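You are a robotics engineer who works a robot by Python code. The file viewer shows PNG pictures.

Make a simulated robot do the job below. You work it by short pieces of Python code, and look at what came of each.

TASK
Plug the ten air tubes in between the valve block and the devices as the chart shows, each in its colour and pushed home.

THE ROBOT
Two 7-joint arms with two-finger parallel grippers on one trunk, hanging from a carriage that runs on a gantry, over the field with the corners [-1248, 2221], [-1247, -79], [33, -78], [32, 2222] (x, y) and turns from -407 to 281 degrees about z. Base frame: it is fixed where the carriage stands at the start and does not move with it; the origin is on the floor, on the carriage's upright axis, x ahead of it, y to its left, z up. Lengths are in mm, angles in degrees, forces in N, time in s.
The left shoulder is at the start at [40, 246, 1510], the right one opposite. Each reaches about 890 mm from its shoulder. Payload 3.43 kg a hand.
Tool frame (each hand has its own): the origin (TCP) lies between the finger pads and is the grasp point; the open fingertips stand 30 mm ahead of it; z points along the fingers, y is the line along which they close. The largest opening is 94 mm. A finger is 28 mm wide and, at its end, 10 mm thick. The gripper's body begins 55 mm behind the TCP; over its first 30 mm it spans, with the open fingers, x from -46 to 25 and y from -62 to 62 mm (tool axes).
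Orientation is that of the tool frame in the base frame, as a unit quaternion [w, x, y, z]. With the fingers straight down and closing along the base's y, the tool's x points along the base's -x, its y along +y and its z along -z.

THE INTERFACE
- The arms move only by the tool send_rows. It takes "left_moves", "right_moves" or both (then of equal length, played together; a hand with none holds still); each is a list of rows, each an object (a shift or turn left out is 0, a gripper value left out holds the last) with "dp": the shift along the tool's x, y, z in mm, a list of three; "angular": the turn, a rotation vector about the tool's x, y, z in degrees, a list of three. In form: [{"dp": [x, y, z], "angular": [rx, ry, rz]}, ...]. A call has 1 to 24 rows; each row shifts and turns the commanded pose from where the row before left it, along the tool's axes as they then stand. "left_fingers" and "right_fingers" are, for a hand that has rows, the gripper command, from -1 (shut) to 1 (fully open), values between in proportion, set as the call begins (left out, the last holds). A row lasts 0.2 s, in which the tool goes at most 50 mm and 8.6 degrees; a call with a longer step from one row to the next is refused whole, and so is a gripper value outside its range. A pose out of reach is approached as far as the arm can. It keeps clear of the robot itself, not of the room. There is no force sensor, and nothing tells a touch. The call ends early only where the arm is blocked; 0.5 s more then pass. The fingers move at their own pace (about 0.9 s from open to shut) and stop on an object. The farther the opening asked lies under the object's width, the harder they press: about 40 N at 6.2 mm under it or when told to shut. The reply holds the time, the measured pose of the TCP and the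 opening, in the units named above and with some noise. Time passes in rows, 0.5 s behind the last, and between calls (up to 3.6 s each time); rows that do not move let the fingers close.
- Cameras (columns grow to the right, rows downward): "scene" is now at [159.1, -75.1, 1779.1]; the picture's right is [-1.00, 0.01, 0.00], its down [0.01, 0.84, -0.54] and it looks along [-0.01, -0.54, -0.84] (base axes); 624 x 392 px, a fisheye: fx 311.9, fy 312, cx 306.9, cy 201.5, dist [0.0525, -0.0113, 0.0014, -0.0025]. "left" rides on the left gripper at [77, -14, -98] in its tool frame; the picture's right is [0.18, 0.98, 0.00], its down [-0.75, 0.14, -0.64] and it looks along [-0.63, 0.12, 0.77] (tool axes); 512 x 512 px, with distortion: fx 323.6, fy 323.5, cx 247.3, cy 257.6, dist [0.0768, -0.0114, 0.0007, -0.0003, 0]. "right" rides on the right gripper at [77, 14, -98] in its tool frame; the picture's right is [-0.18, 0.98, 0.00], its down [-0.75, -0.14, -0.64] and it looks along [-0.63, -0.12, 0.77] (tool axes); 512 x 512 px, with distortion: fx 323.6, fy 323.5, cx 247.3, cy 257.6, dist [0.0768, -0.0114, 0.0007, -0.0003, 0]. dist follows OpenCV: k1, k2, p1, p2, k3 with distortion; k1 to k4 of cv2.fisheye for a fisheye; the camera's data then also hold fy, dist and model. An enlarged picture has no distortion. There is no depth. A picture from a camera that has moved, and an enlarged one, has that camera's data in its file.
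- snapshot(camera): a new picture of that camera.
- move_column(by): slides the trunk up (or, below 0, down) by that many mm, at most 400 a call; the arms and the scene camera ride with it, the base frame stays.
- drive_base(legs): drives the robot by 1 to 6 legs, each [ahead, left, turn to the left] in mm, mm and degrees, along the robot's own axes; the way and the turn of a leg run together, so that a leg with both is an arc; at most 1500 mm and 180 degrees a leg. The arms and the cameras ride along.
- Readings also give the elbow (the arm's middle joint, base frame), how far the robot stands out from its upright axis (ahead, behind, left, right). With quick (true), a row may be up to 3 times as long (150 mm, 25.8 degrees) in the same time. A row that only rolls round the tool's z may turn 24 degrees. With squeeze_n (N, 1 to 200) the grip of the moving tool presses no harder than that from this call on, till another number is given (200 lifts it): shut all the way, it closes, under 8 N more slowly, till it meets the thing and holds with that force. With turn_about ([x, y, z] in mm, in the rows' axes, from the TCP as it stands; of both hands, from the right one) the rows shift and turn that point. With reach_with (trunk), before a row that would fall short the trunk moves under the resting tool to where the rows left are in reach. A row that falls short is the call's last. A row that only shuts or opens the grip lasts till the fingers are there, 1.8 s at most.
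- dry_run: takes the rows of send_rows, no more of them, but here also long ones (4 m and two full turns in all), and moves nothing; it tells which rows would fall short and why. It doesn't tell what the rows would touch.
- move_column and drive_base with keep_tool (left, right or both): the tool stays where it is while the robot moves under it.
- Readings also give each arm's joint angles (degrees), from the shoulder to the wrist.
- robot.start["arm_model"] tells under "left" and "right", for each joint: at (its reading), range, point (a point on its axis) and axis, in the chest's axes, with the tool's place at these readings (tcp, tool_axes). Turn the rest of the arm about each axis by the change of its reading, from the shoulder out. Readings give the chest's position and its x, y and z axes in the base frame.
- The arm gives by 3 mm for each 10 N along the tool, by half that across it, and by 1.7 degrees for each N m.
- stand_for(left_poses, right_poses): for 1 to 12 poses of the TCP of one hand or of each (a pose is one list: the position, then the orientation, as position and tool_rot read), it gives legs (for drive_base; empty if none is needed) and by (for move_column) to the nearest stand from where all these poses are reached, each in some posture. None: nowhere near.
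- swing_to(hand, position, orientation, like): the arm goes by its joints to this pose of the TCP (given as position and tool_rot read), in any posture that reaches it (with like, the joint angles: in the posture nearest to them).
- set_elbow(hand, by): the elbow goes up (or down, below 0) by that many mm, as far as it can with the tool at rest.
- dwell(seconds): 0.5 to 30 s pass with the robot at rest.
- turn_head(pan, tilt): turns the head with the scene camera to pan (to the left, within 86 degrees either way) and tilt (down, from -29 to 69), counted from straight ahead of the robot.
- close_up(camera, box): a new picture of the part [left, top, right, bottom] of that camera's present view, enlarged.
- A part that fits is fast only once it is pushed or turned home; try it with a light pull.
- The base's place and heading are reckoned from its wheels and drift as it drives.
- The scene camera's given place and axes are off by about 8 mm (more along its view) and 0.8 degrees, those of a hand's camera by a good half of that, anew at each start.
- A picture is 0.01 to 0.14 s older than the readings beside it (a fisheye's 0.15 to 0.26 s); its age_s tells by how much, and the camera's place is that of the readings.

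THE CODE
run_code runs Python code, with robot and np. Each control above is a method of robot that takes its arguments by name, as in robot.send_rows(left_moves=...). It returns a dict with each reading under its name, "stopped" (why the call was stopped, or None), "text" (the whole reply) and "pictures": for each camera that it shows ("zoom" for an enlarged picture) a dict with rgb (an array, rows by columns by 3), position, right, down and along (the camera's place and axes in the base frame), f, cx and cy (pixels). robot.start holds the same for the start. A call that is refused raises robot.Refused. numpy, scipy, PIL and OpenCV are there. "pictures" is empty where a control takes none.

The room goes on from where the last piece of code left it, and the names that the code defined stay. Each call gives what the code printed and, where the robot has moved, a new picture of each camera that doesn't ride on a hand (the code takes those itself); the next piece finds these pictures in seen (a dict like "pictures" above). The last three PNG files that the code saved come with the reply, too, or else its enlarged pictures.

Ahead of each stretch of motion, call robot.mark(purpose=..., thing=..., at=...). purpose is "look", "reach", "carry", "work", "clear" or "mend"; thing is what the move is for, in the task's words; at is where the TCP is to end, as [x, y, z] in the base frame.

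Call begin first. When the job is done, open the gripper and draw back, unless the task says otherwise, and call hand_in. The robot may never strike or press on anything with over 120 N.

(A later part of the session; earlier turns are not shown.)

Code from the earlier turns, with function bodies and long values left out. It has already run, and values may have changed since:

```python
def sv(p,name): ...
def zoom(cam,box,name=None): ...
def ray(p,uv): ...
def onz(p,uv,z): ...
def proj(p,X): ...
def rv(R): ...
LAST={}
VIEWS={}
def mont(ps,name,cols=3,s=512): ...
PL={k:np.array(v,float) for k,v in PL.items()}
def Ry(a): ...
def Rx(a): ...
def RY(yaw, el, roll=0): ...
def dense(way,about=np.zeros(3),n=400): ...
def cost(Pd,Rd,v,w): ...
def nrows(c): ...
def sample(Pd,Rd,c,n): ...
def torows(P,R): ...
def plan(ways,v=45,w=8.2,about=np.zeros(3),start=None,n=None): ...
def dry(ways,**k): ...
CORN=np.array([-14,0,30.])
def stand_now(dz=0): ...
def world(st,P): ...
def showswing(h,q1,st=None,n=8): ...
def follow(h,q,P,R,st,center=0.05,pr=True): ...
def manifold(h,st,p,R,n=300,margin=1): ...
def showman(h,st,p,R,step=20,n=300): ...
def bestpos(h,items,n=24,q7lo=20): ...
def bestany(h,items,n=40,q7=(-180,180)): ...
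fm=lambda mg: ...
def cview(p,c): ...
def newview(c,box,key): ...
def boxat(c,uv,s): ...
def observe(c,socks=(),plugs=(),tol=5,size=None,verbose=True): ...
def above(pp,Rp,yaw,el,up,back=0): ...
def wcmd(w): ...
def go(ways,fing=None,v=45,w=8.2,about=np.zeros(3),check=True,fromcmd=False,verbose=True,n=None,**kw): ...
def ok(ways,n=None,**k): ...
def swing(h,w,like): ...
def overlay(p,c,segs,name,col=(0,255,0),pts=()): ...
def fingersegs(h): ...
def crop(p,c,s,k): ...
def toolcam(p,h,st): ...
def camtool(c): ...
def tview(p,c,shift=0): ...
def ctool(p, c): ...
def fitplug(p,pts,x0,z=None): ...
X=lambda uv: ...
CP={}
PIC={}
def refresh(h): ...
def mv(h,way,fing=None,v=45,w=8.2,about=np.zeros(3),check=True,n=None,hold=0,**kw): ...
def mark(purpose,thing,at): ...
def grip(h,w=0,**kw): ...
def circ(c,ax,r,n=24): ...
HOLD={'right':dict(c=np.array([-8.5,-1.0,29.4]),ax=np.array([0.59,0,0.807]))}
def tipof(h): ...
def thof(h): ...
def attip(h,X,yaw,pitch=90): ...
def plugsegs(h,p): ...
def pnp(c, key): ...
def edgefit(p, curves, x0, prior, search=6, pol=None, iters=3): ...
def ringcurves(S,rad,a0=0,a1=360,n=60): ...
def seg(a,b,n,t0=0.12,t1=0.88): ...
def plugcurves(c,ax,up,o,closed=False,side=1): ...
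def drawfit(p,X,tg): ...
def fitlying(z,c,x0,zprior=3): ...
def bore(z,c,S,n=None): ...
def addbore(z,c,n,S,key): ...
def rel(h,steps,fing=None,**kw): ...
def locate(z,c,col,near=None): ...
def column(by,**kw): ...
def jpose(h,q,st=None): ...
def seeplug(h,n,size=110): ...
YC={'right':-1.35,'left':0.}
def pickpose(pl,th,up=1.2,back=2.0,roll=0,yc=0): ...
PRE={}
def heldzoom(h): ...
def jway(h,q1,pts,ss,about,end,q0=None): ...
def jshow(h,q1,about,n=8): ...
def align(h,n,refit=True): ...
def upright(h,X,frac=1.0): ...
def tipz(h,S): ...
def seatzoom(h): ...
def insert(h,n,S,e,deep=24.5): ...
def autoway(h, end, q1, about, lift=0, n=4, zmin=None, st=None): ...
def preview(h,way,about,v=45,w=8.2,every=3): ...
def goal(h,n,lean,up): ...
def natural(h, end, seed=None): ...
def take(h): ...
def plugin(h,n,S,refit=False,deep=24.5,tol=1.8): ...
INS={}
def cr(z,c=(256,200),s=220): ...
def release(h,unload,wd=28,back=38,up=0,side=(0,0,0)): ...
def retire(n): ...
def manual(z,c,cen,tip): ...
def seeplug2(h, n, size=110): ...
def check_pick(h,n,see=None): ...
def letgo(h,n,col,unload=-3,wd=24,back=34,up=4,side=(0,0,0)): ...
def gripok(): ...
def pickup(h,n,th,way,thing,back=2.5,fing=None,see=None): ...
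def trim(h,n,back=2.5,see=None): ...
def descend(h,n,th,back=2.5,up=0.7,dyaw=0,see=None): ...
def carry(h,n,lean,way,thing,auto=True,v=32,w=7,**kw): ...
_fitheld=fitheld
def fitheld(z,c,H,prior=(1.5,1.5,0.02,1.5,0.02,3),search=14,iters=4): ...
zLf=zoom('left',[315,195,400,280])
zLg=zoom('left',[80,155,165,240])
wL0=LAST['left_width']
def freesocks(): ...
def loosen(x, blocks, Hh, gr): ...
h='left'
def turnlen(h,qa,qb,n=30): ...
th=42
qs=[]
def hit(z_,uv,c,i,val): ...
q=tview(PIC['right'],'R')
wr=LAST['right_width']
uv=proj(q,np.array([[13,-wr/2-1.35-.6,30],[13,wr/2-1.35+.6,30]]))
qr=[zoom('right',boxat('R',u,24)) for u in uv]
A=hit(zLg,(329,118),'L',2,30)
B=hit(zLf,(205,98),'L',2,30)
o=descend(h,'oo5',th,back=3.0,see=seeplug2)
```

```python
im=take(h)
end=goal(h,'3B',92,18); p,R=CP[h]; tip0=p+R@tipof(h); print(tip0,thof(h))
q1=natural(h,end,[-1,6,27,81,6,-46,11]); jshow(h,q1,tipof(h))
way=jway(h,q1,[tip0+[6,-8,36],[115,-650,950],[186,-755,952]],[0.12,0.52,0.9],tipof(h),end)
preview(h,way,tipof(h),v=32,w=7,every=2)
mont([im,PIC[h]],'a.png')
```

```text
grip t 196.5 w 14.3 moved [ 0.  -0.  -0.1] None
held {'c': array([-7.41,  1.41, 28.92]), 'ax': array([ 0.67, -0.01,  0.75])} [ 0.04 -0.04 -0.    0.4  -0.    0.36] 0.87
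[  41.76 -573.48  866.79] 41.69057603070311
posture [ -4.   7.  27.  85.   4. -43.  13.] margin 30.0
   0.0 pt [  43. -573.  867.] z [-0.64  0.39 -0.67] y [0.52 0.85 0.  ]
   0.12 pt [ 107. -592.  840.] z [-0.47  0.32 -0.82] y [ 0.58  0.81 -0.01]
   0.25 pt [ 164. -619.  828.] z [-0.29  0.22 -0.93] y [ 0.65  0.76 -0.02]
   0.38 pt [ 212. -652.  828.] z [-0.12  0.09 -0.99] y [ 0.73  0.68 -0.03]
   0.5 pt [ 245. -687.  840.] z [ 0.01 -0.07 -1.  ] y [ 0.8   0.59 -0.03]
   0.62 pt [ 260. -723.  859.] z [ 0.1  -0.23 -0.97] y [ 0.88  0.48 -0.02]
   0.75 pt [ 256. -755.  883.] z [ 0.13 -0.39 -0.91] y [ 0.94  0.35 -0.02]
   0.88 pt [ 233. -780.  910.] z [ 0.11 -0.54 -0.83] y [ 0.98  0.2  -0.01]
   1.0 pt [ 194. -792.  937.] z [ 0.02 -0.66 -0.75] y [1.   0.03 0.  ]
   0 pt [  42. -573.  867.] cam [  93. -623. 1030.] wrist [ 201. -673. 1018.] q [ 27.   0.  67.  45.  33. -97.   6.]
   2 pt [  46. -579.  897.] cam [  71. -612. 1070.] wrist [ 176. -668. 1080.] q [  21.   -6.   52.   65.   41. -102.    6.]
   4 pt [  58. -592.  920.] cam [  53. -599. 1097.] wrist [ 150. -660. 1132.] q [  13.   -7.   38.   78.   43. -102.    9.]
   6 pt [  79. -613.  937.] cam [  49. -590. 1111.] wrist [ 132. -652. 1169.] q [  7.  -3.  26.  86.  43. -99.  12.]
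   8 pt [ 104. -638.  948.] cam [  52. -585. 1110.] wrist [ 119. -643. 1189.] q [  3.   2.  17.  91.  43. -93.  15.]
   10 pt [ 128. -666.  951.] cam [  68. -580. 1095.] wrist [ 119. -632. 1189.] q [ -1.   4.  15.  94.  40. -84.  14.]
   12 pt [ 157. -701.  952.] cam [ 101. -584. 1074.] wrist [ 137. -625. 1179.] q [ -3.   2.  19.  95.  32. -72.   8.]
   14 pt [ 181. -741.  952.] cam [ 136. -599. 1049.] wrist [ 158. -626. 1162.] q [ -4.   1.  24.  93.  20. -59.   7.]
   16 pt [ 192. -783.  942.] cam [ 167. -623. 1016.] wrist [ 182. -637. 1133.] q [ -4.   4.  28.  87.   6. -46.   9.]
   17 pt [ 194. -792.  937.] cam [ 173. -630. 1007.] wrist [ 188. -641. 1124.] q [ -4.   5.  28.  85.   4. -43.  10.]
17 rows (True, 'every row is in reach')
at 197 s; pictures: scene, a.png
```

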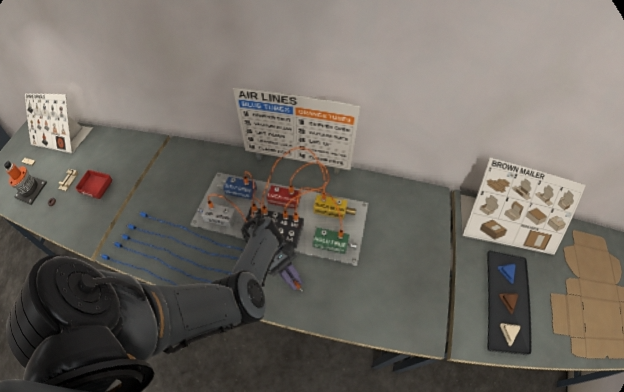

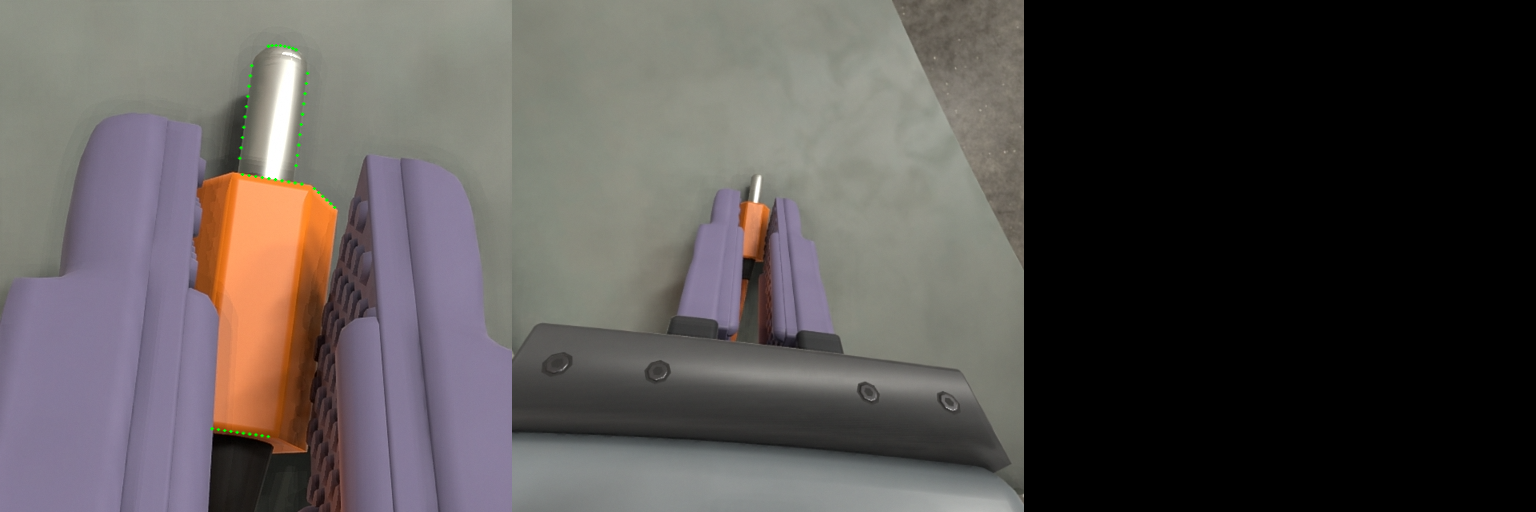

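```python
way=jway(h,q1,[tip0+[6,-8,36],[122,-650,950],[191,-755,950]],[0.12,0.52,0.92],tipof(h),end)
good=carry(h,'3B',92,way,'orange tube 3B - LIFT UP, plug to port 3B',auto=False)
```

```text
left 17 rows t=200.5 err [-2.5 -0.3 -0.4] [-0.33 -0.12 -0.31] cam-read [ 0.2 -0.2 -1.1] w 14.3 q [-2, 2, 32, 85, 4, -43, 4]
held change [-0.11 -0.22 -0.   -0.64  0.   -1.06] 0.85
Lv32 [('3B', [-0.6, 2.9]), ('3A', [-0.4, 1.9]), ('2A', [-1.2, 1.9]), ('4A', [0.5, 2.0]), ('1A', [-2.1, 1.7])]
shift [ 0.04 -0.48 -1.93] [0.01 0.03 0.03] res 2.49 | tip-socket [-2.32  0.13 19.74] axis [ 0.01 -0.01 -1.  ]
paused
at 201 s; pictures: scene, c.png
```

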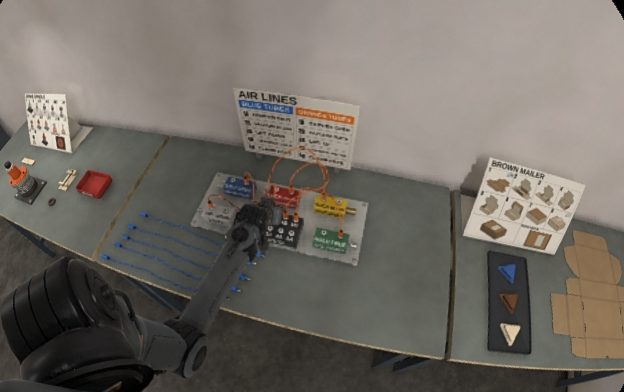

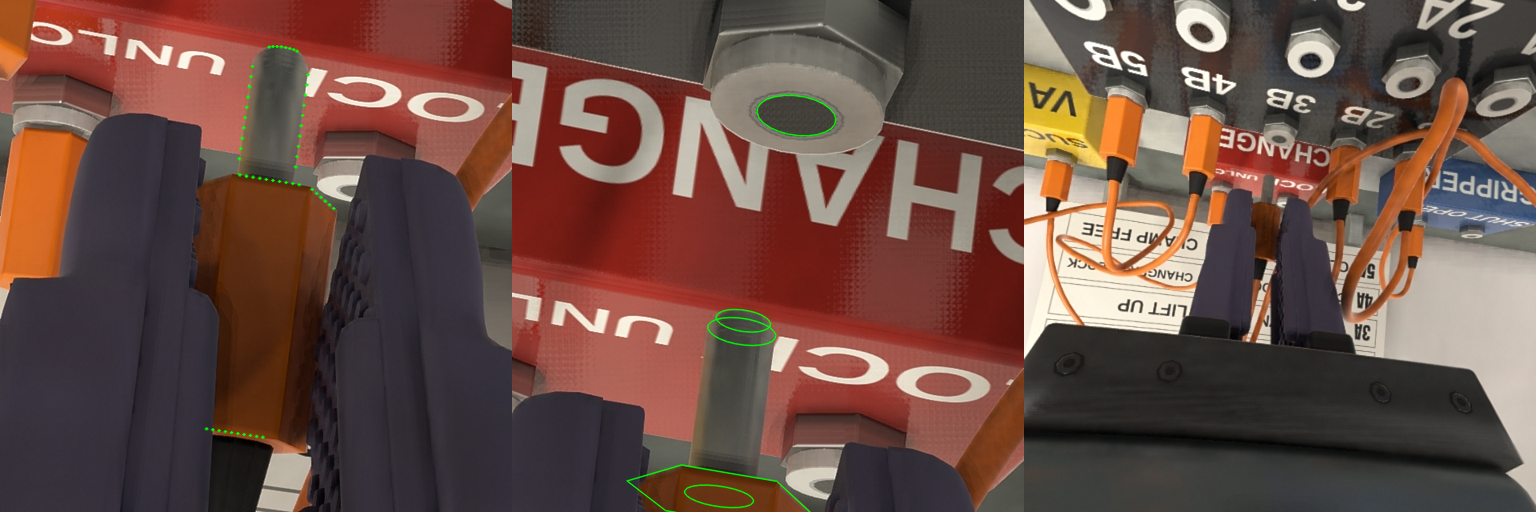

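```python
za=zoom(h,[230,60,490,320]); zb=zoom(h,[235,110,365,240]); zc=zoom('scene',[195,160,315,280]); mont([za,zb,zc],'a.png',s=600)
```

```text
at 201 s; pictures: a.png
```

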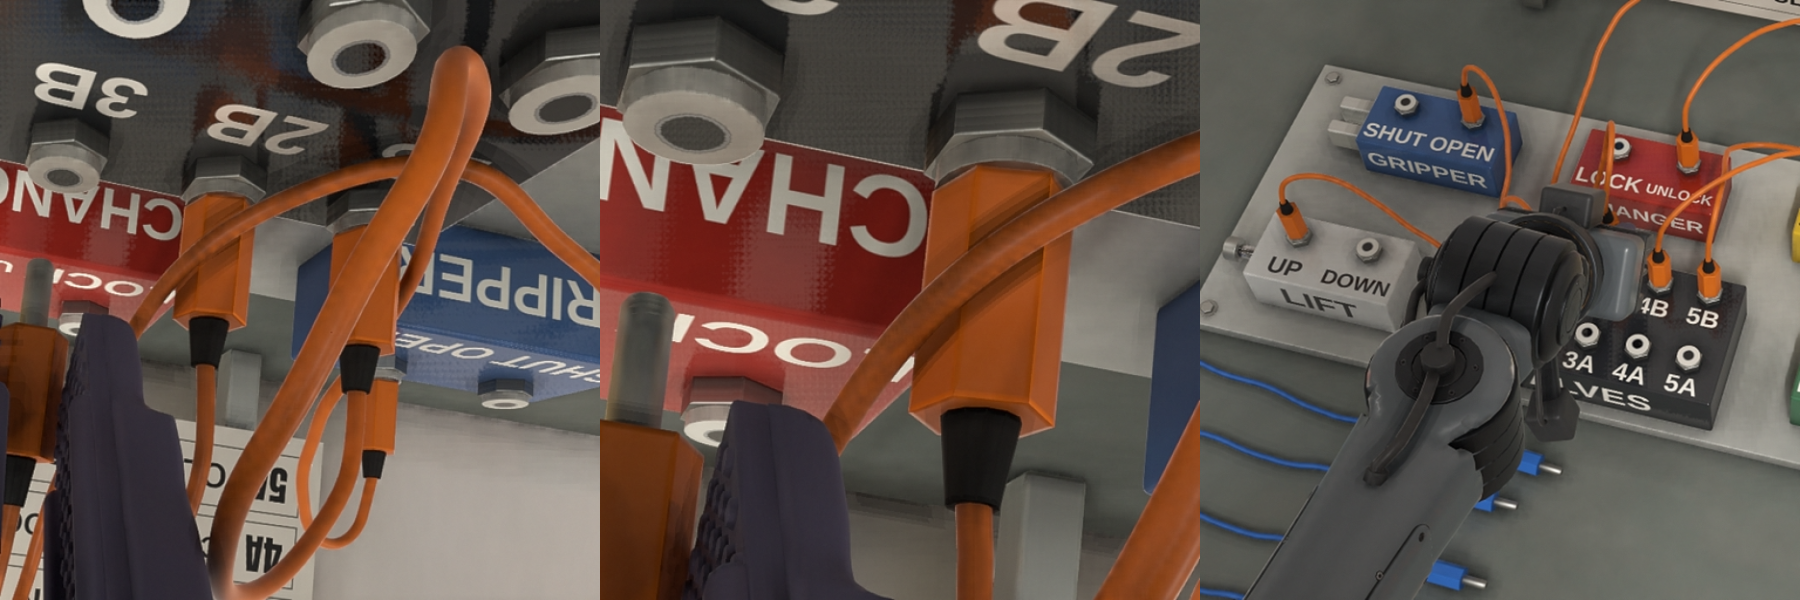

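```python
S=INS['S']
r=mv(h,[upright(h,S+[0,0,3.5],0.7)],v=7,w=3,about=tipof(h))
S,e,ims=align(h,'3B',refit=False); INS['S']=S; INS['e']=e; mont(ims,'a.png')
```

```text
left 4 rows t=201.8 err [-1.6 -2.2  2.6] [ 0.17 -0.15  0.09] cam-read [-1.1 -2.5  1.3] w 14.3 q [-1, 2, 32, 82, 4, -41, 5]
held change [ 0.64  0.22 -0.    0.63 -0.    4.12] 0.7
Lv33 [('3A', [-0.7, -4.3]), ('2A', [-0.1, -4.3]), ('4A', [-1.2, -4.3]), ('5A', [-1.9, -4.3])]
bore fit 1.0
shift [-0.98 -2.66  1.1 ] [0.01 0.03 0.02] res 1.98 | tip-socket [-0.42  0.14  3.  ] axis [ 0.  0. -1.]
at 202 s; pictures: scene, a.png
```

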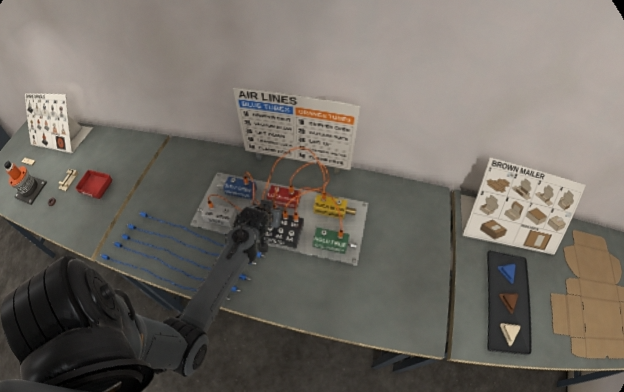

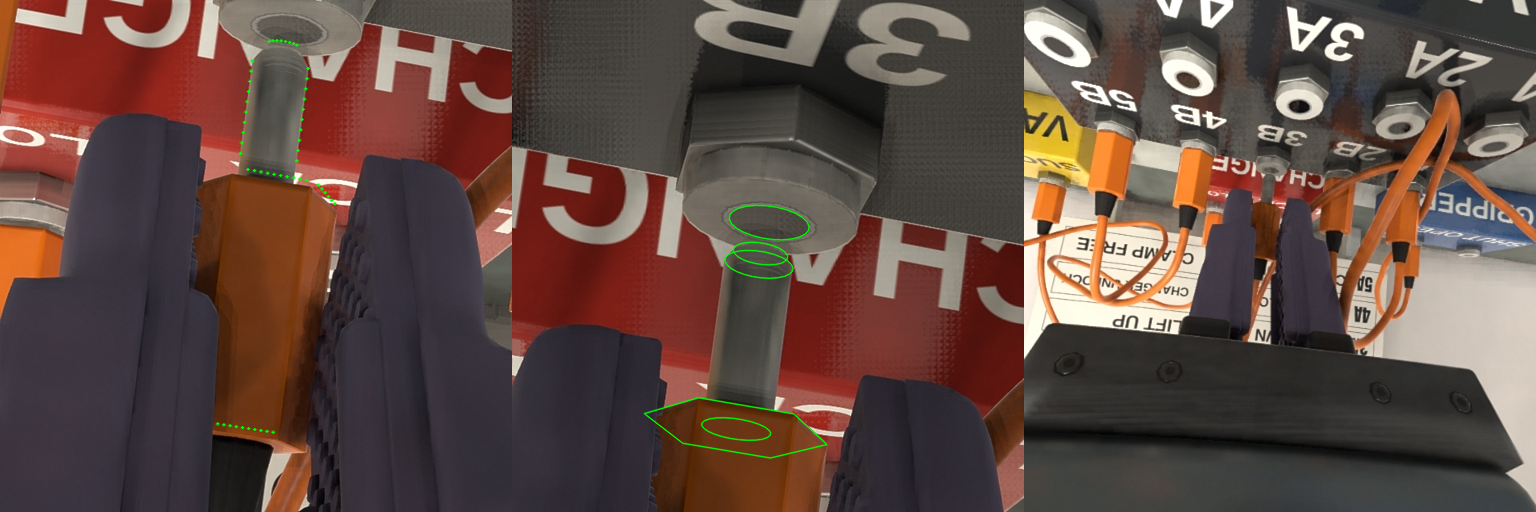

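```python
good,zs=insert(h,'3B',S,e); print(good); mont(zs+[PIC[h]],'a.png',cols=4,s=420)
```

```text
t=203.2 asked [  0.4  -0.1 -10.5] cam [ 0.3  1.3 -9.2] read [ 0.9 -0.5 -8.7] rot [-0.08  0.01 -0.01] w 14.3 None
entered [-0.15  1.34 -6.19]
t=204.4 asked [  0.   0. -17.] cam [  0.7   0.4 -10.5] read [  1.    0.5 -11.4] rot [-0.53  0.06 -0.13] w 14.3 None
pushed [  0.46   1.27 -16.44]
t=205.2 asked [ 0.  0. 12.] cam [-0.9 -0.8 -0.1] read [ 0.  -0.5  0.5] rot [ 0.7  -0.12  0.09] w 14.3 None
pulled [ -0.28   1.02 -16.79]
True
at 205 s; pictures: scene, a.png
```

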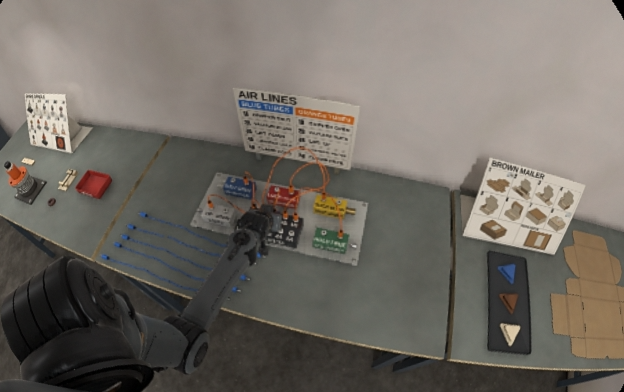

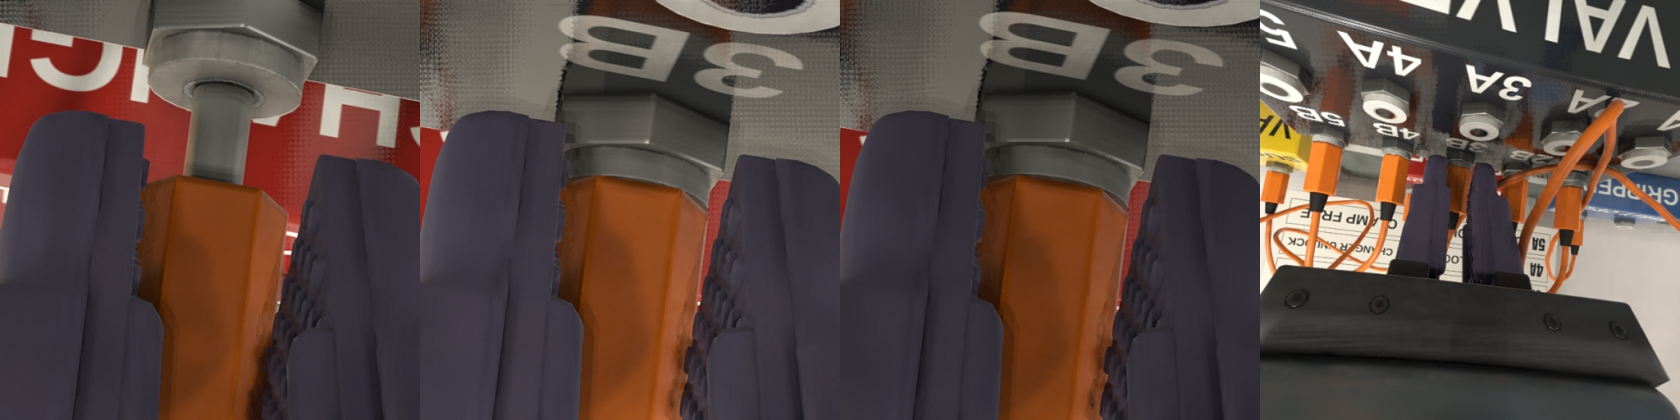

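```python
z=letgo(h,'3B','o',side=(0,10,0)); zc=zoom('scene',[195,140,375,320]); mont([z,PIC[h],zc],'a.png',s=600)
```

```text
released t 206.9 [ 0.4 32.7 31. ] w 24.2 None
at 207 s; pictures: scene, a.png
```

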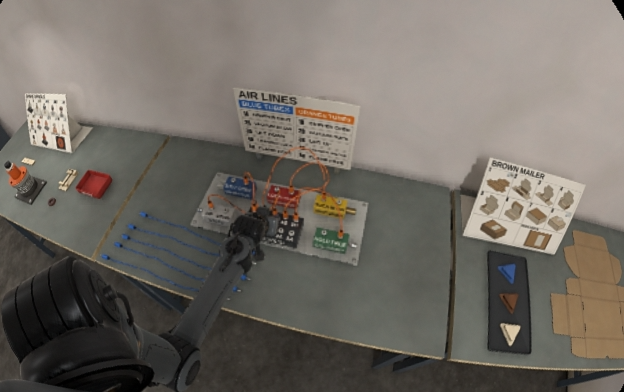

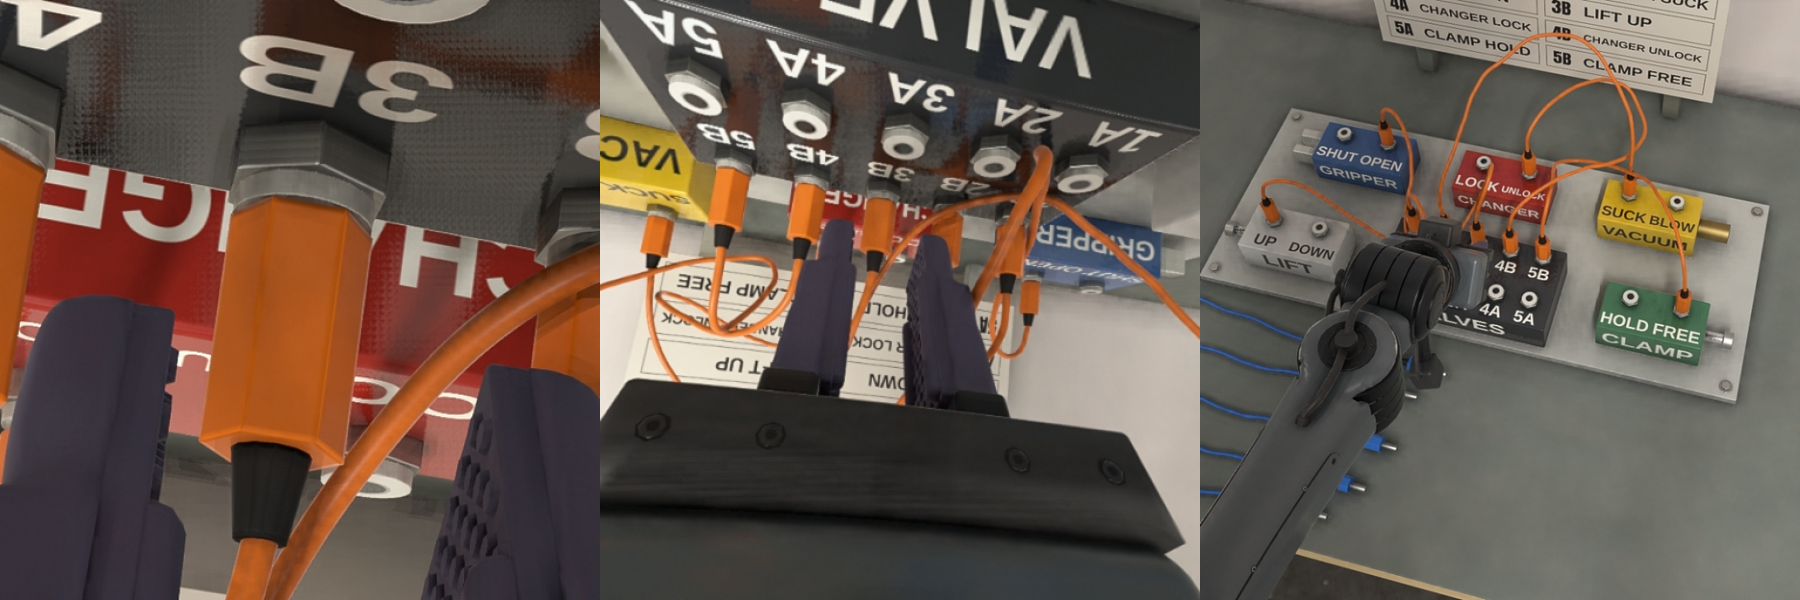

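```python
print(LAST['left_joint angles'],CP[h][0])
print([ (k,v.get('key')) for k,v in VIEWS.items() if not k[1:2]=='v'][:40])
for yaw in (186,):
  for th in (38,42):
    pl=np.r_[PL['bi1'][:2],yaw]; pp,Rp=pickpose(pl,th,yc=YC[h]); print('pick',yaw,th,pp.round()); showman(h,stand_now(),pp,Rp,step=20)
for lean in (90,105):
    print('4A',lean); showman(h,stand_now(),*goal(h,'4A',lean,0),step=30)
q=cview(VIEWS['tubesA'],'S'); sv(VIEWS['tubesA'],'a.png')
```

```text
[-6.2, -1.0, 32.2, 89.6, 4.0, -42.8, 4.5] [ 190.97 -736.87  979.73]
[('S0_z1', None), ('S0_z2', None), ('S0_zl', None), ('S0_zr', None), ('R0_z3', None), ('L1a', None), ('L1b', None), ('R1a', None), ('R1b', None), ('R1c', None), ('S1a', None), ('S1b', None), ('S1c', None), ('S1d', None), ('S1e', None), ('L1c', None), ('L1d', None), ('L1e', None), ('L1f', None), ('tubesA', None)]
pick 186 38 [ 236. -659.  891.]
    [   7.   50.  -42.   35.  -33.   50. -170.] m 2 elbow [ 363. -449. 1301.]
    [   7.   54.  -56.   42.  -10.   51. -150.] m 22 elbow [ 378. -450. 1313.]
    [  10.   55.  -70.   42.    8.   51. -134.] m 38 elbow [ 376. -455. 1317.]
    [   8.   54.  -59.   42.   -6.   51. -146.] m 26 elbow [ 378. -451. 1315.]
    [  13.   55.  -78.   40.   18.   51. -125.] m 38 elbow [ 371. -458. 1316.]
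    [  16.   52.  -92.   34.   35.   50. -110.] m 32 elbow [ 357. -459. 1306.]
    [ 27.  36. 122.   4.  51. -66. -10.] m 2 elbow [ 311. -472. 1291.]
    [ 30.  21. 104.  30.  42. -86.   1.] m 28 elbow [ 232. -465. 1263.]
    [ 29.  18. 103.  36.  32. -90.  11.] m 25 elbow [ 215. -454. 1253.]
    [ 26.  14. 107.  41. -13. -92.  50.] m 23 elbow [ 205. -429. 1237.]
    [ 23.  16. 108.  35. -34. -89.  69.] m 26 elbow [ 230. -422. 1234.]
    [ 22.  17. 108.  33. -37. -88.  72.] m 27 elbow [ 235. -421. 1234.]
    [ 21.  42. -45.  10. -52.  55. 169.] m 3 elbow [ 296. -475. 1287.]
    [ 16.  44. -40.  18. -51.  51. 171.] m 1 elbow [ 317. -467. 1290.]
pick 186 42 [ 234. -659.  892.]
    [   4.   52.  -37.   42.  -36.   42. -171.] m 1 elbow [ 377. -444. 1307.]
    [   6.   56.  -52.   47.  -16.   44. -153.] m 19 elbow [ 387. -451. 1323.]
    [  13.   58.  -75.   48.    8.   45. -132.] m 40 elbow [ 384. -465. 1333.]
    [   7.   57.  -59.   48.   -9.   45. -147.] m 25 elbow [ 388. -455. 1327.]
    [  16.   58.  -85.   47.   17.   44. -124.] m 45 elbow [ 378. -470. 1334.]
    [  22.   56. -101.   43.   33.   42. -110.] m 41 elbow [ 364. -477. 1329.]
    [  25.   50. -120.   31.   53.   36.  -89.] m 27 elbow [ 340. -472. 1307.]
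    [ 32.  22. 105.  30.  54. -80. -10.] m 28 elbow [ 228. -474. 1270.]
    [ 32.  19. 102.  34.  49. -84.  -5.] m 31 elbow [ 216. -467. 1263.]
    [ 30.  13.  99.  43.  31. -90.  13.] m 25 elbow [ 191. -446. 1248.]
    [ 27.  10. 103.  48. -10. -92.  50.] m 23 elbow [ 185. -423. 1234.]
    [ 25.  11. 105.  45. -24. -91.  62.] m 24 elbow [ 195. -419. 1231.]
    [ 20.  16. 103.  35. -48. -84.  85.] m 31 elbow [ 236. -414. 1230.]
    [ 14.  28.  85.  14. -62. -62. 103.] m 12 elbow [ 308. -426. 1255.]
    [ 16.  43. -25.  16. -62.  36. 159.] m 13 elbow [ 316. -470. 1291.]
    [  8.  46. -25.  30. -54.  36. 170.] m 2 elbow [ 349. -450. 1293.]
4A 90
    [  70.  -13.  141.   90.   -8.  -40. -106.] m 6 elbow [ -30. -464. 1391.]
    [  68.  -15.  138.   90.   -8.  -40. -103.] m 8 elbow [ -35. -453. 1382.]
    [  1. -15.  42.  90.   6. -39. -15.] m 8 elbow [ 132. -237. 1197.]
    [-12.   5.  18.  90.   9. -41.  15.] m 28 elbow [ 255. -250. 1194.]
    [-16.  26.  -1.  90.  10. -44.  44.] m 49 elbow [ 350. -307. 1228.]
    [-12.  45. -22.  90.   9. -47.  71.] m 54 elbow [ 397. -380. 1281.]
    [ 11.  62. -60.  90.   4. -49. 103.] m 54 elbow [ 396. -471. 1353.]
    [-10.  48. -26.  90.   8. -47.  76.] m 54 elbow [ 400. -394. 1291.]
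    [ 17.  63. -68.  90.   4. -49. 107.] m 54 elbow [ 391. -483. 1363.]
    [  60.   61. -124.   90.   -2.  -49.  138.] m 23 elbow [ 332. -551. 1422.]
4A 105
    [  76.   44. -145.   86.  -31.  -48. -170.] m 2 elbow [ 227. -584. 1443.]
    [ 70. -16. 141.  88. -11. -25. -92.] m 6 elbow [ -46. -450. 1395.]
    [  5. -17.  39.  87.  26. -33. -16.] m 6 elbow [ 102. -250. 1204.]
    [ -6.   2.  13.  86.  31. -43.  11.] m 25 elbow [ 218. -264. 1190.]
    [ -9.  18.  -3.  86.  30. -50.  34.] m 41 elbow [ 294. -302. 1206.]
    [ -7.  37. -22.  87.  21. -58.  66.] m 57 elbow [ 358. -370. 1251.]
    [ -5.  42. -27.  88.  17. -59.  75.] m 56 elbow [ 368. -390. 1266.]
    [ 17.  58. -61.  88.  -6. -61. 120.] m 52 elbow [ 371. -480. 1339.]
    [ 15.  57. -59.  88.  -5. -61. 118.] m 54 elbow [ 373. -476. 1336.]
    [ 31.  60. -79.  88. -14. -60. 135.] m 37 elbow [ 356. -509. 1364.]
    [  62.   55. -120.   87.  -27.  -54.  167.] m 5 elbow [ 296. -561. 1413.]
at 207 s; pictures: a.png
```

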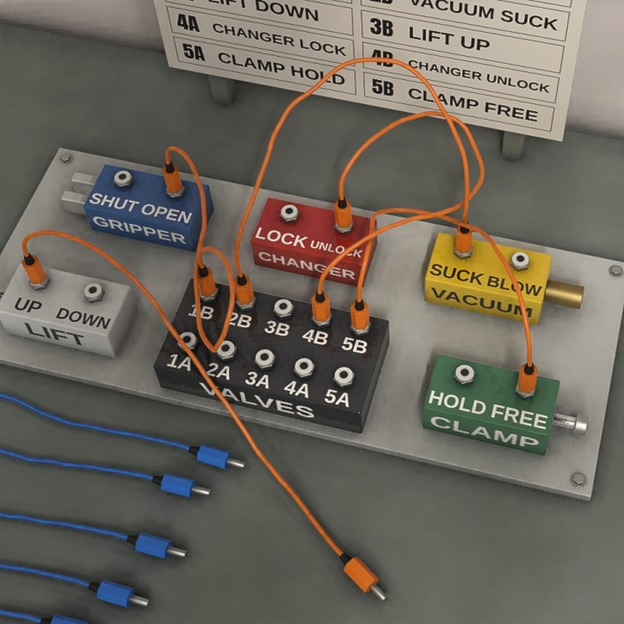

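```python
for nm,uv,zz in (('valve fl',(155,367),909),('valve fr',(365,402),909),('lift fr',(111,334),909),('valve fl foot',(161,391),868),('plate front',(100,386),868)): print(nm,onz(q,uv,zz).round())
th=40; dy=11
pl=np.r_[PL['bi1'][:2],PL['bi1'][2]+dy]; pp,Rp=pickpose(pl,th,yc=YC[h],back=3); pre=above(pp,Rp,pl[2],th+1,32)
def bodypts(p,R): return np.array([p+R@[x,y,z] for z in(-55,-85) for x in(-46,25) for y in(-62,62)])
print(bodypts(pp,Rp).round())
q1=natural(h,pre,[27,8,90,52,10,-95,25]); refresh(h); print(turnlen(h,np.array(LAST[h+'_joint angles']),q1),turnlen(h,q1,[-12,5,18,90,9,-41,15])); jshow(h,q1,CORN)
a=CP[h][0]+CP[h][1]@CORN; print(a)
```

```text
valve fl [ 286. -709.  909.]
valve fr [  98. -722.  909.]
lift fr [ 336. -731.  909.]
valve fl foot [ 287. -707.  868.]
plate front [ 342. -698.  868.]
[[ 315. -711.  892.]
 [ 299. -588.  892.]
 [ 270. -717.  946.]
 [ 254. -594.  946.]
 [ 338. -708.  911.]
 [ 322. -585.  911.]
 [ 292. -714.  965.]
 [ 277. -591.  965.]]
posture [ 30.   7.  98.  58.  17. -98.  28.] margin 17.0
(128, 123) (134, 125)
   0.0 pt [ 194. -765.  964.] z [ 0.02 -0.66 -0.75] y [ 1.    0.03 -0.  ]
   0.12 pt [ 261. -769.  951.] z [ 0.11 -0.56 -0.82] y [ 0.97  0.25 -0.05]
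   0.25 pt [ 313. -759.  936.] z [ 0.13 -0.44 -0.89] y [ 0.88  0.46 -0.1 ]
   0.38 pt [ 346. -739.  920.] z [ 0.1  -0.32 -0.94] y [ 0.75  0.65 -0.14]
   0.5 pt [ 358. -714.  903.] z [-0.01 -0.21 -0.98] y [ 0.57  0.8  -0.17]
   0.62 pt [ 349. -691.  888.] z [-0.16 -0.13 -0.98] y [ 0.38  0.91 -0.18]
   0.75 pt [ 320. -672.  879.] z [-0.36 -0.08 -0.93] y [ 0.18  0.97 -0.15]
   0.88 pt [ 276. -661.  880.] z [-0.56 -0.07 -0.83] y [ 0.01  1.   -0.09]
   1.0 pt [ 222. -660.  894.] z [-0.75 -0.1  -0.66] y [-0.13  0.99 -0.  ]
[ 191.94 -767.21  966.52]
at 207 s; pictures: none, as the robot has not moved
```

```python
dy=6; th=40
pl=np.r_[PL['bi1'][:2],PL['bi1'][2]+dy]; pp,Rp=pickpose(pl,th,yc=YC[h],back=3); pre=above(pp,Rp,pl[2],th+1,32)
print(bodypts(pp,Rp).round()[:4])
q1=natural(h,pre,[27,8,90,52,10,-95,25])
way=jway(h,q1,[[195,-725,978],[208,-680,962],[219,-661,922]],[.12,.5,.88],CORN,pre)
preview(h,way,CORN,every=2)
```

```text
[[ 310. -719.  892.]
 [ 305. -595.  892.]
 [ 264. -721.  946.]
 [ 259. -597.  946.]]
posture [ 29.   9.  95.  54.  16. -99.  28.] margin 16.0
   0 pt [ 192. -767.  967.] cam [ 172. -599. 1005.] wrist [ 187. -611. 1122.] q [ -7.   0.  31.  90.   4. -43.   6.]
   2 pt [ 195. -727.  978.] cam [ 147. -570. 1035.] wrist [ 170. -591. 1150.] q [ -9.  -1.  25.  97.  18. -54.   9.]
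   4 pt [ 199. -704.  976.] cam [ 129. -570. 1059.] wrist [ 171. -598. 1167.] q [ -8.  -2.  26.  99.  23. -65.  16.]
   6 pt [ 204. -690.  969.] cam [ 120. -584. 1078.] wrist [ 182. -614. 1175.] q [ -4.  -4.  30.  98.  25. -74.  22.]
   8 pt [ 208. -679.  961.] cam [ 122. -606. 1093.] wrist [ 202. -633. 1177.] q [  2.  -5.  37.  95.  28. -82.  26.]
   10 pt [ 212. -671.  952.] cam [ 146. -625. 1105.] wrist [ 245. -645. 1169.] q [ 11.  -8.  52.  91.  26. -89.  23.]
   12 pt [ 216. -664.  939.] cam [ 177. -643. 1107.] wrist [ 289. -653. 1147.] q [ 19.  -6.  66.  84.  27. -95.  21.]
   14 pt [ 219. -661.  923.] cam [ 214. -661. 1096.] wrist [ 332. -656. 1112.] q [ 25.  -1.  78.  73.  29. -99.  20.]
   16 pt [ 221. -660.  899.] cam [ 254. -671. 1069.] wrist [ 371. -655. 1060.] q [ 28.   8.  90.  57.  28. -99.  18.]
   17 pt [ 222. -660.  894.] cam [ 262. -673. 1062.] wrist [ 379. -654. 1048.] q [ 29.  10.  93.  52.  28. -99.  18.]
17 rows (True, 'every row is in reach')
at 207 s; pictures: scene
```

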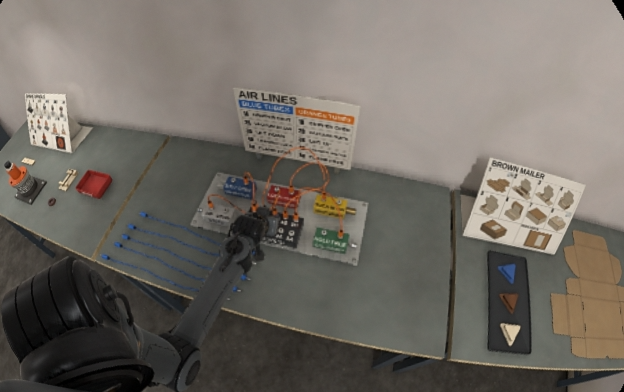

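```python
mark('reach','blue tube 4A - CHANGER LOCK, first plug',pp)
r=mv(h,way,about=CORN)
pl_,cc,z,im=seeplug2(h,'bi1'); pl2,cc2,z2,im2=seeplug2(h,'bi2')
mont([PIC[h],im,im2],'a.png')
```

```text
left 17 rows t=210.7 err [ 0.8  0.7 -3.7] [-0.14  0.06  0.19] cam-read [-1.1 -0.6 -0.8] w 24.2 q [29, 11, 93, 50, 32, -98, 13]
bi1 at [ 217.4 -658. ] yaw 176.6 z edge 866.2 fit 0.84
bi2 at [ 240.4 -627.2] yaw 180.8 z edge 869.5 fit 0.25
at 211 s; pictures: scene, a.png
```

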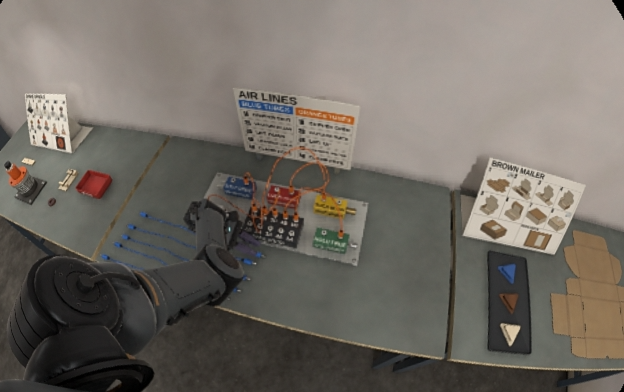

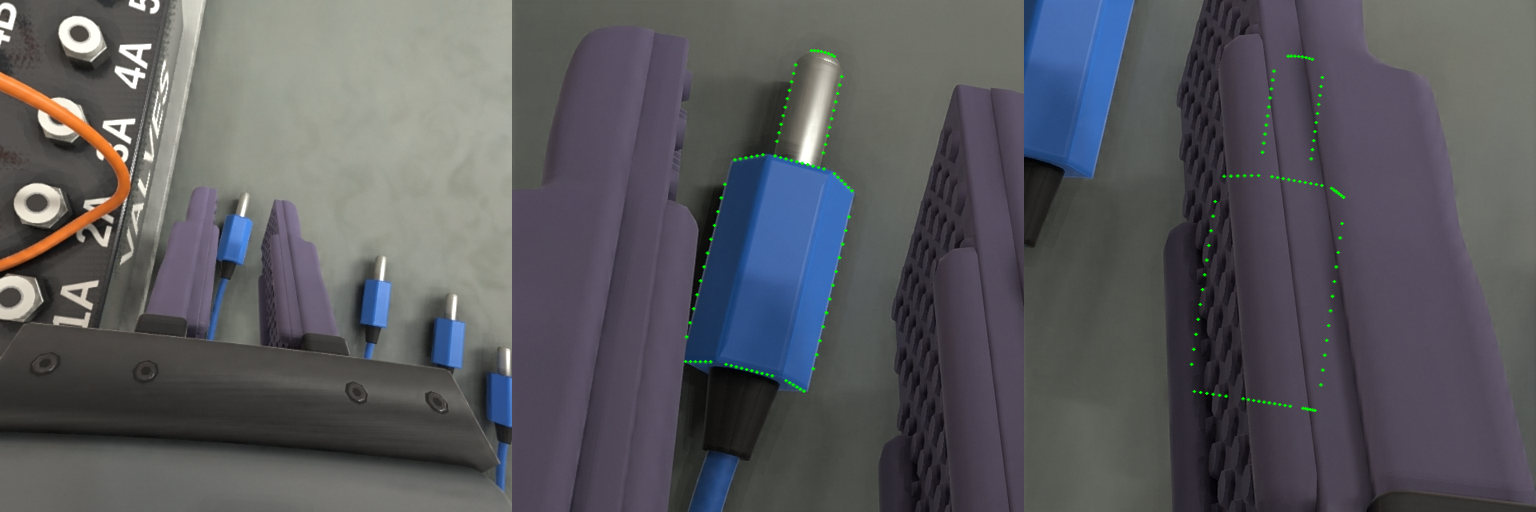

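```python
o=descend(h,'bi1',th,back=3.0,dyaw=5,see=seeplug2)
ims=list(o); g=gripok(); print(INS['d'],g)
mont(ims+[PIC[h]],'a.png')
```

```text
bi1 at [ 217.4 -658. ] yaw 176.6 z edge 866.2 fit 0.85
left 5 rows t=211.8 err [-1.7 -1.4  1.2] [ 0.09 -0.3  -0.17] cam-read [-3.7 -2.9 -0.4] w 24.2 q [28, 16, 98, 38, 28, -91, 14]
bi1 at [ 216.  -659.9] yaw 176.4 z edge 865.8 fit 0.91
corner vs plug: along -2.9 side -0.8 below axis 4.8 yaw off 5.1
(np.float64(-2.8746708460963766), np.float64(-0.8358464678341861), np.float64(4.837641977957674)) True
at 212 s; pictures: scene, a.png
```

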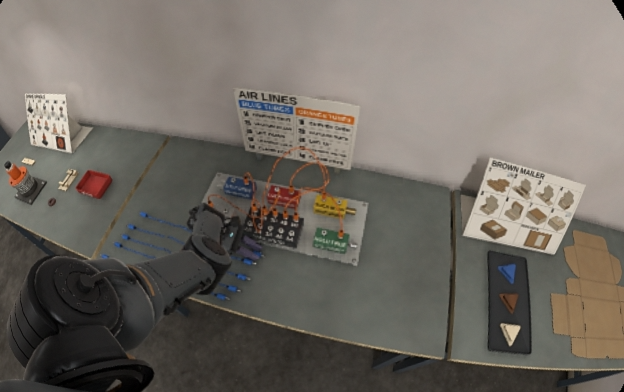

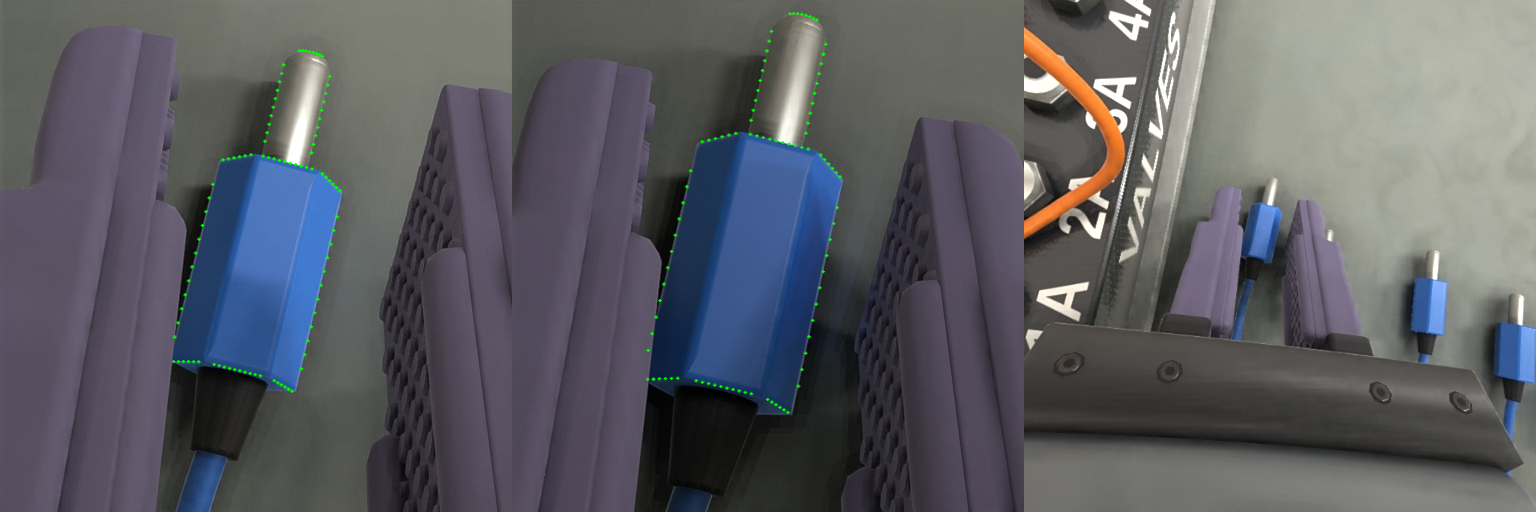

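```python
im=take(h)
end=goal(h,'4A',92,18); p,R=CP[h]; tip0=p+R@tipof(h); print(tip0,thof(h))
q1=natural(h,end,[-12,5,18,90,9,-41,15])
way=jway(h,q1,[tip0+[-4,2,34],[165,-665,945],[158,-712,947]],[0.1,0.5,0.9],tipof(h),end)
preview(h,way,tipof(h),v=32,w=7,every=2)
zc=zoom('scene',[195,140,375,320]); mont([im,PIC[h],zc],'a.png')
```

```text
grip t 212.8 w 14.5 moved [2.  1.3 1.5] None
held {'c': array([-9.01,  1.37, 30.67]), 'ax': array([ 0.65, -0.  ,  0.76])} [-1.2  -0.08 -0.    0.28 -0.    0.55] 0.78
[ 187.9  -659.03  866.06] 40.33256333949744
posture [-12.   5.  18.  94.  12. -46.  15.] margin 28.0
   0 pt [ 188. -659.  866.] cam [ 262. -672. 1030.] wrist [ 379. -655. 1016.] q [ 29.  16.  97.  38.  29. -91.  14.]
   2 pt [ 185. -657.  893.] cam [ 229. -672. 1067.] wrist [ 348. -662. 1073.] q [ 27.   6.  82.  59.  39. -96.  11.]
   4 pt [ 181. -657.  911.] cam [ 189. -665. 1092.] wrist [ 304. -667. 1121.] q [ 22.  -1.  66.  72.  43. -96.  13.]
   6 pt [ 176. -658.  926.] cam [ 150. -654. 1105.] wrist [ 257. -667. 1155.] q [ 15.  -3.  51.  81.  45. -95.  16.]
   8 pt [ 171. -661.  937.] cam [ 114. -640. 1107.] wrist [ 207. -662. 1177.] q [  8.  -1.  35.  87.  47. -92.  21.]
   10 pt [ 167. -663.  944.] cam [  83. -623. 1099.] wrist [ 159. -651. 1186.] q [  2.   6.  18.  90.  49. -90.  29.]
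   12 pt [ 164. -667.  945.] cam [  69. -601. 1084.] wrist [ 128. -631. 1183.] q [ -3.  11.   8.  92.  48. -86.  32.]
   14 pt [ 161. -677.  946.] cam [  72. -579. 1070.] wrist [ 118. -610. 1176.] q [ -6.  11.   5.  95.  44. -78.  29.]
   16 pt [ 159. -691.  947.] cam [  83. -566. 1053.] wrist [ 115. -593. 1165.] q [ -9.  12.   3.  96.  38. -70.  26.]
   18 pt [ 158. -709.  947.] cam [ 102. -561. 1035.] wrist [ 119. -582. 1151.] q [-12.  14.   3.  97.  32. -61.  24.]
   20 pt [ 158. -732.  939.] cam [ 131. -571. 1016.] wrist [ 145. -586. 1133.] q [-14.  13.   9.  95.  15. -50.  26.]
   21 pt [ 158. -738.  937.] cam [ 137. -575. 1011.] wrist [ 151. -589. 1128.] q [-14.  14.  10.  94.  11. -48.  27.]
21 rows (True, 'every row is in reach')
at 213 s; pictures: scene, a.png
```

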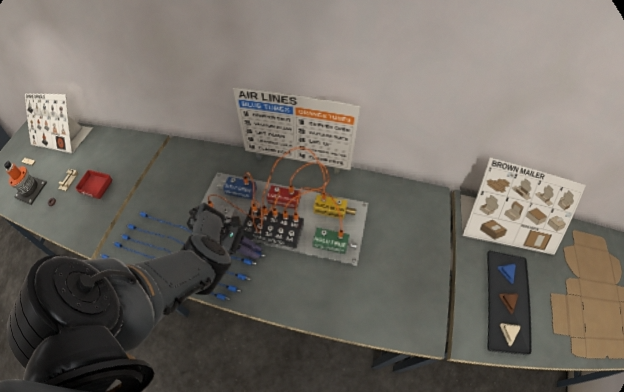

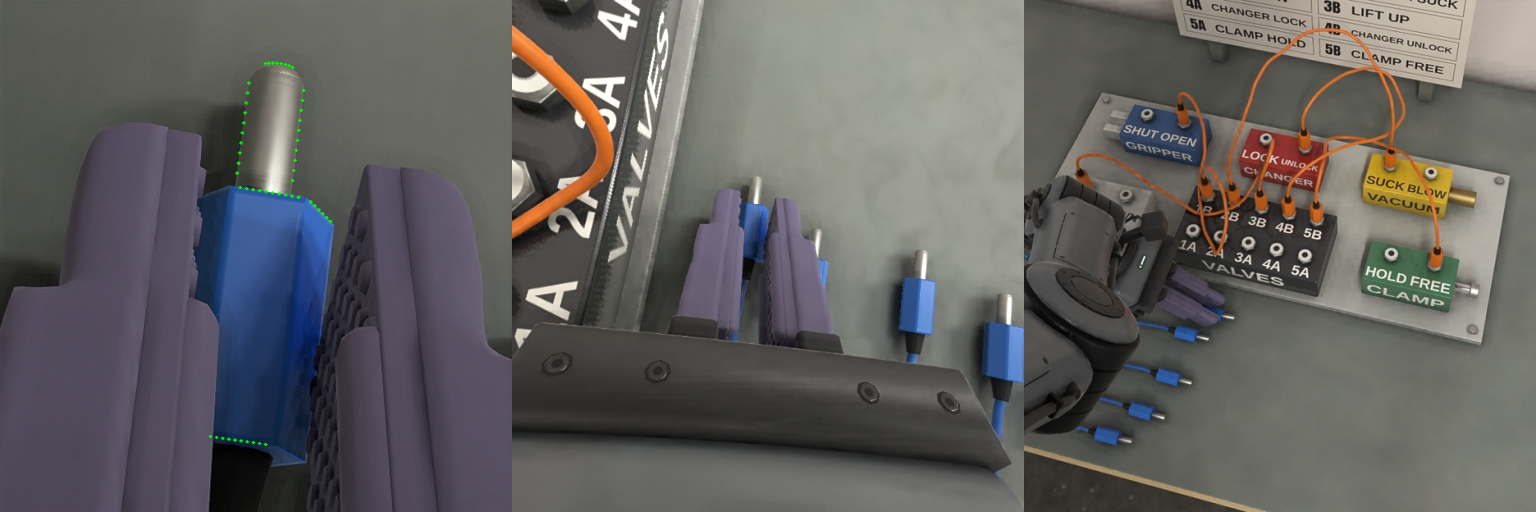

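```python
for i in range(6):
    p,R=refresh(h); print(p.round(2),np.degrees(rv(R@Rp.T)).round(2),PIC[h].get('age_s'))
print(LAST[h+'_position'],PRE[h],HOLD[h])
z=heldzoom(h)
H=dict(c=PRE[h]['c'].copy(),ax=HOLD[h]['ax'].copy()); H['c'][1]=YC[h]
H2,x,fr,im=fitheld(z,'L',H); print(H2,x,fr)
H3,x,fr,im3=fitheld(z,'L',H2,prior=(1.5,1.5,3,1.5,0.02,3),search=5); print('free depth',H3,x,fr)
```

```text
[ 234.47 -659.01  892.79] [ 0.09 -0.34 -0.77] 0.119
[ 234.47 -659.01  892.79] [ 0.09 -0.34 -0.77] 0.119
[ 234.47 -659.01  892.79] [ 0.09 -0.34 -0.77] 0.119
[ 234.47 -659.01  892.79] [ 0.09 -0.34 -0.77] 0.119
[ 234.47 -659.01  892.79] [ 0.09 -0.34 -0.77] 0.119
[ 234.47 -659.01  892.79] [ 0.09 -0.34 -0.77] 0.119
[235.8, -659.6, 892.5] {'c': array([-8.41,  0.88, 29.11]), 'ax': array([0.64, 0.09, 0.76])} {'c': array([-9.01,  1.37, 30.67]), 'ax': array([ 0.65, -0.  ,  0.76])}
{'c': array([-8.39,  1.58, 29.13]), 'ax': array([ 0.65, -0.02,  0.76])} [ 0.03  0.13  0.    0.86 -0.    0.67] 0.7407407407407407
free depth {'c': array([-8.41,  1.59, 29.17]), 'ax': array([ 0.65, -0.02,  0.76])} [ 0.    0.01  0.04  0.03 -0.    1.11] 0.7222222222222222
at 213 s; pictures: 946_zoom.png
```

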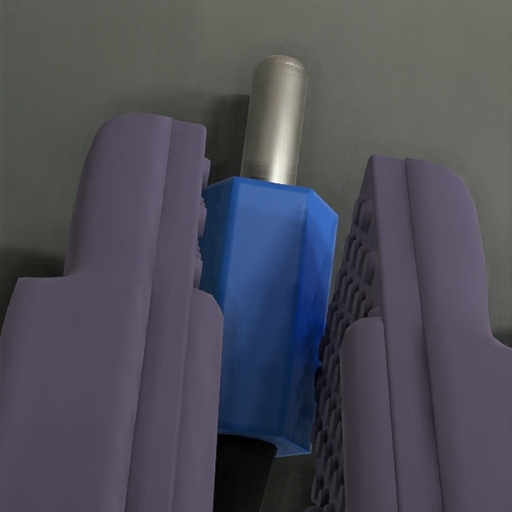

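```python
def take(h):
    grip(h); H=dict(c=PRE[h]['c'].copy(),ax=PRE[h]['ax'].copy()); H['c'][1]=YC[h]; H['ax'][1]=0; H['ax']/=np.linalg.norm(H['ax']); HOLD[h]=H
    z=heldzoom(h); H2,x,fr,im=fitheld(z,h[0].upper(),H)
    H3,x3,fr3,_=_fitheld(z,h[0].upper(),H2,(1.5,1.5,3,1.5,0.02,3),5); print('held',H2,x,round(fr,2),'| free depth',x3[2].round(2))
    if fr>0.4: HOLD[h]=H2
    return im
H2['ax'][1]=-0.008; H2['ax']/=np.linalg.norm(H2['ax']); HOLD[h]=H2
end=goal(h,'4A',92,18); p,R=CP[h]; tip0=p+R@tipof(h)
way=jway(h,q1,[tip0+[-4,2,34],[165,-665,945],[158,-712,947]],[0.1,0.5,0.9],tipof(h),end)
good=carry(h,'4A',92,way,'blue tube 4A - CHANGER LOCK, plug to port 4A',auto=False)
```

```text
left 21 rows t=217.5 err [ 0.1  0.8 -0.1] [ 0.11  0.15 -0.07] cam-read [-0.7 -1.  -0.6] w 14.5 q [-14, 11, 13, 94, 11, -47, 23]
held change [-0.12 -0.03 -0.    0.84  0.    1.25] 0.72
Lv34 [('4A', [-0.6, -1.3]), ('5A', [-0.4, -1.4]), ('3A', [-0.7, -1.1])]
shift [-0.49 -1.9  -0.33] [0.02 0.1  0.06] res 0.84 | tip-socket [ 0.01  2.79 18.35] axis [-0.03  0.   -1.  ]
paused
at 217 s; pictures: scene, c.png
```

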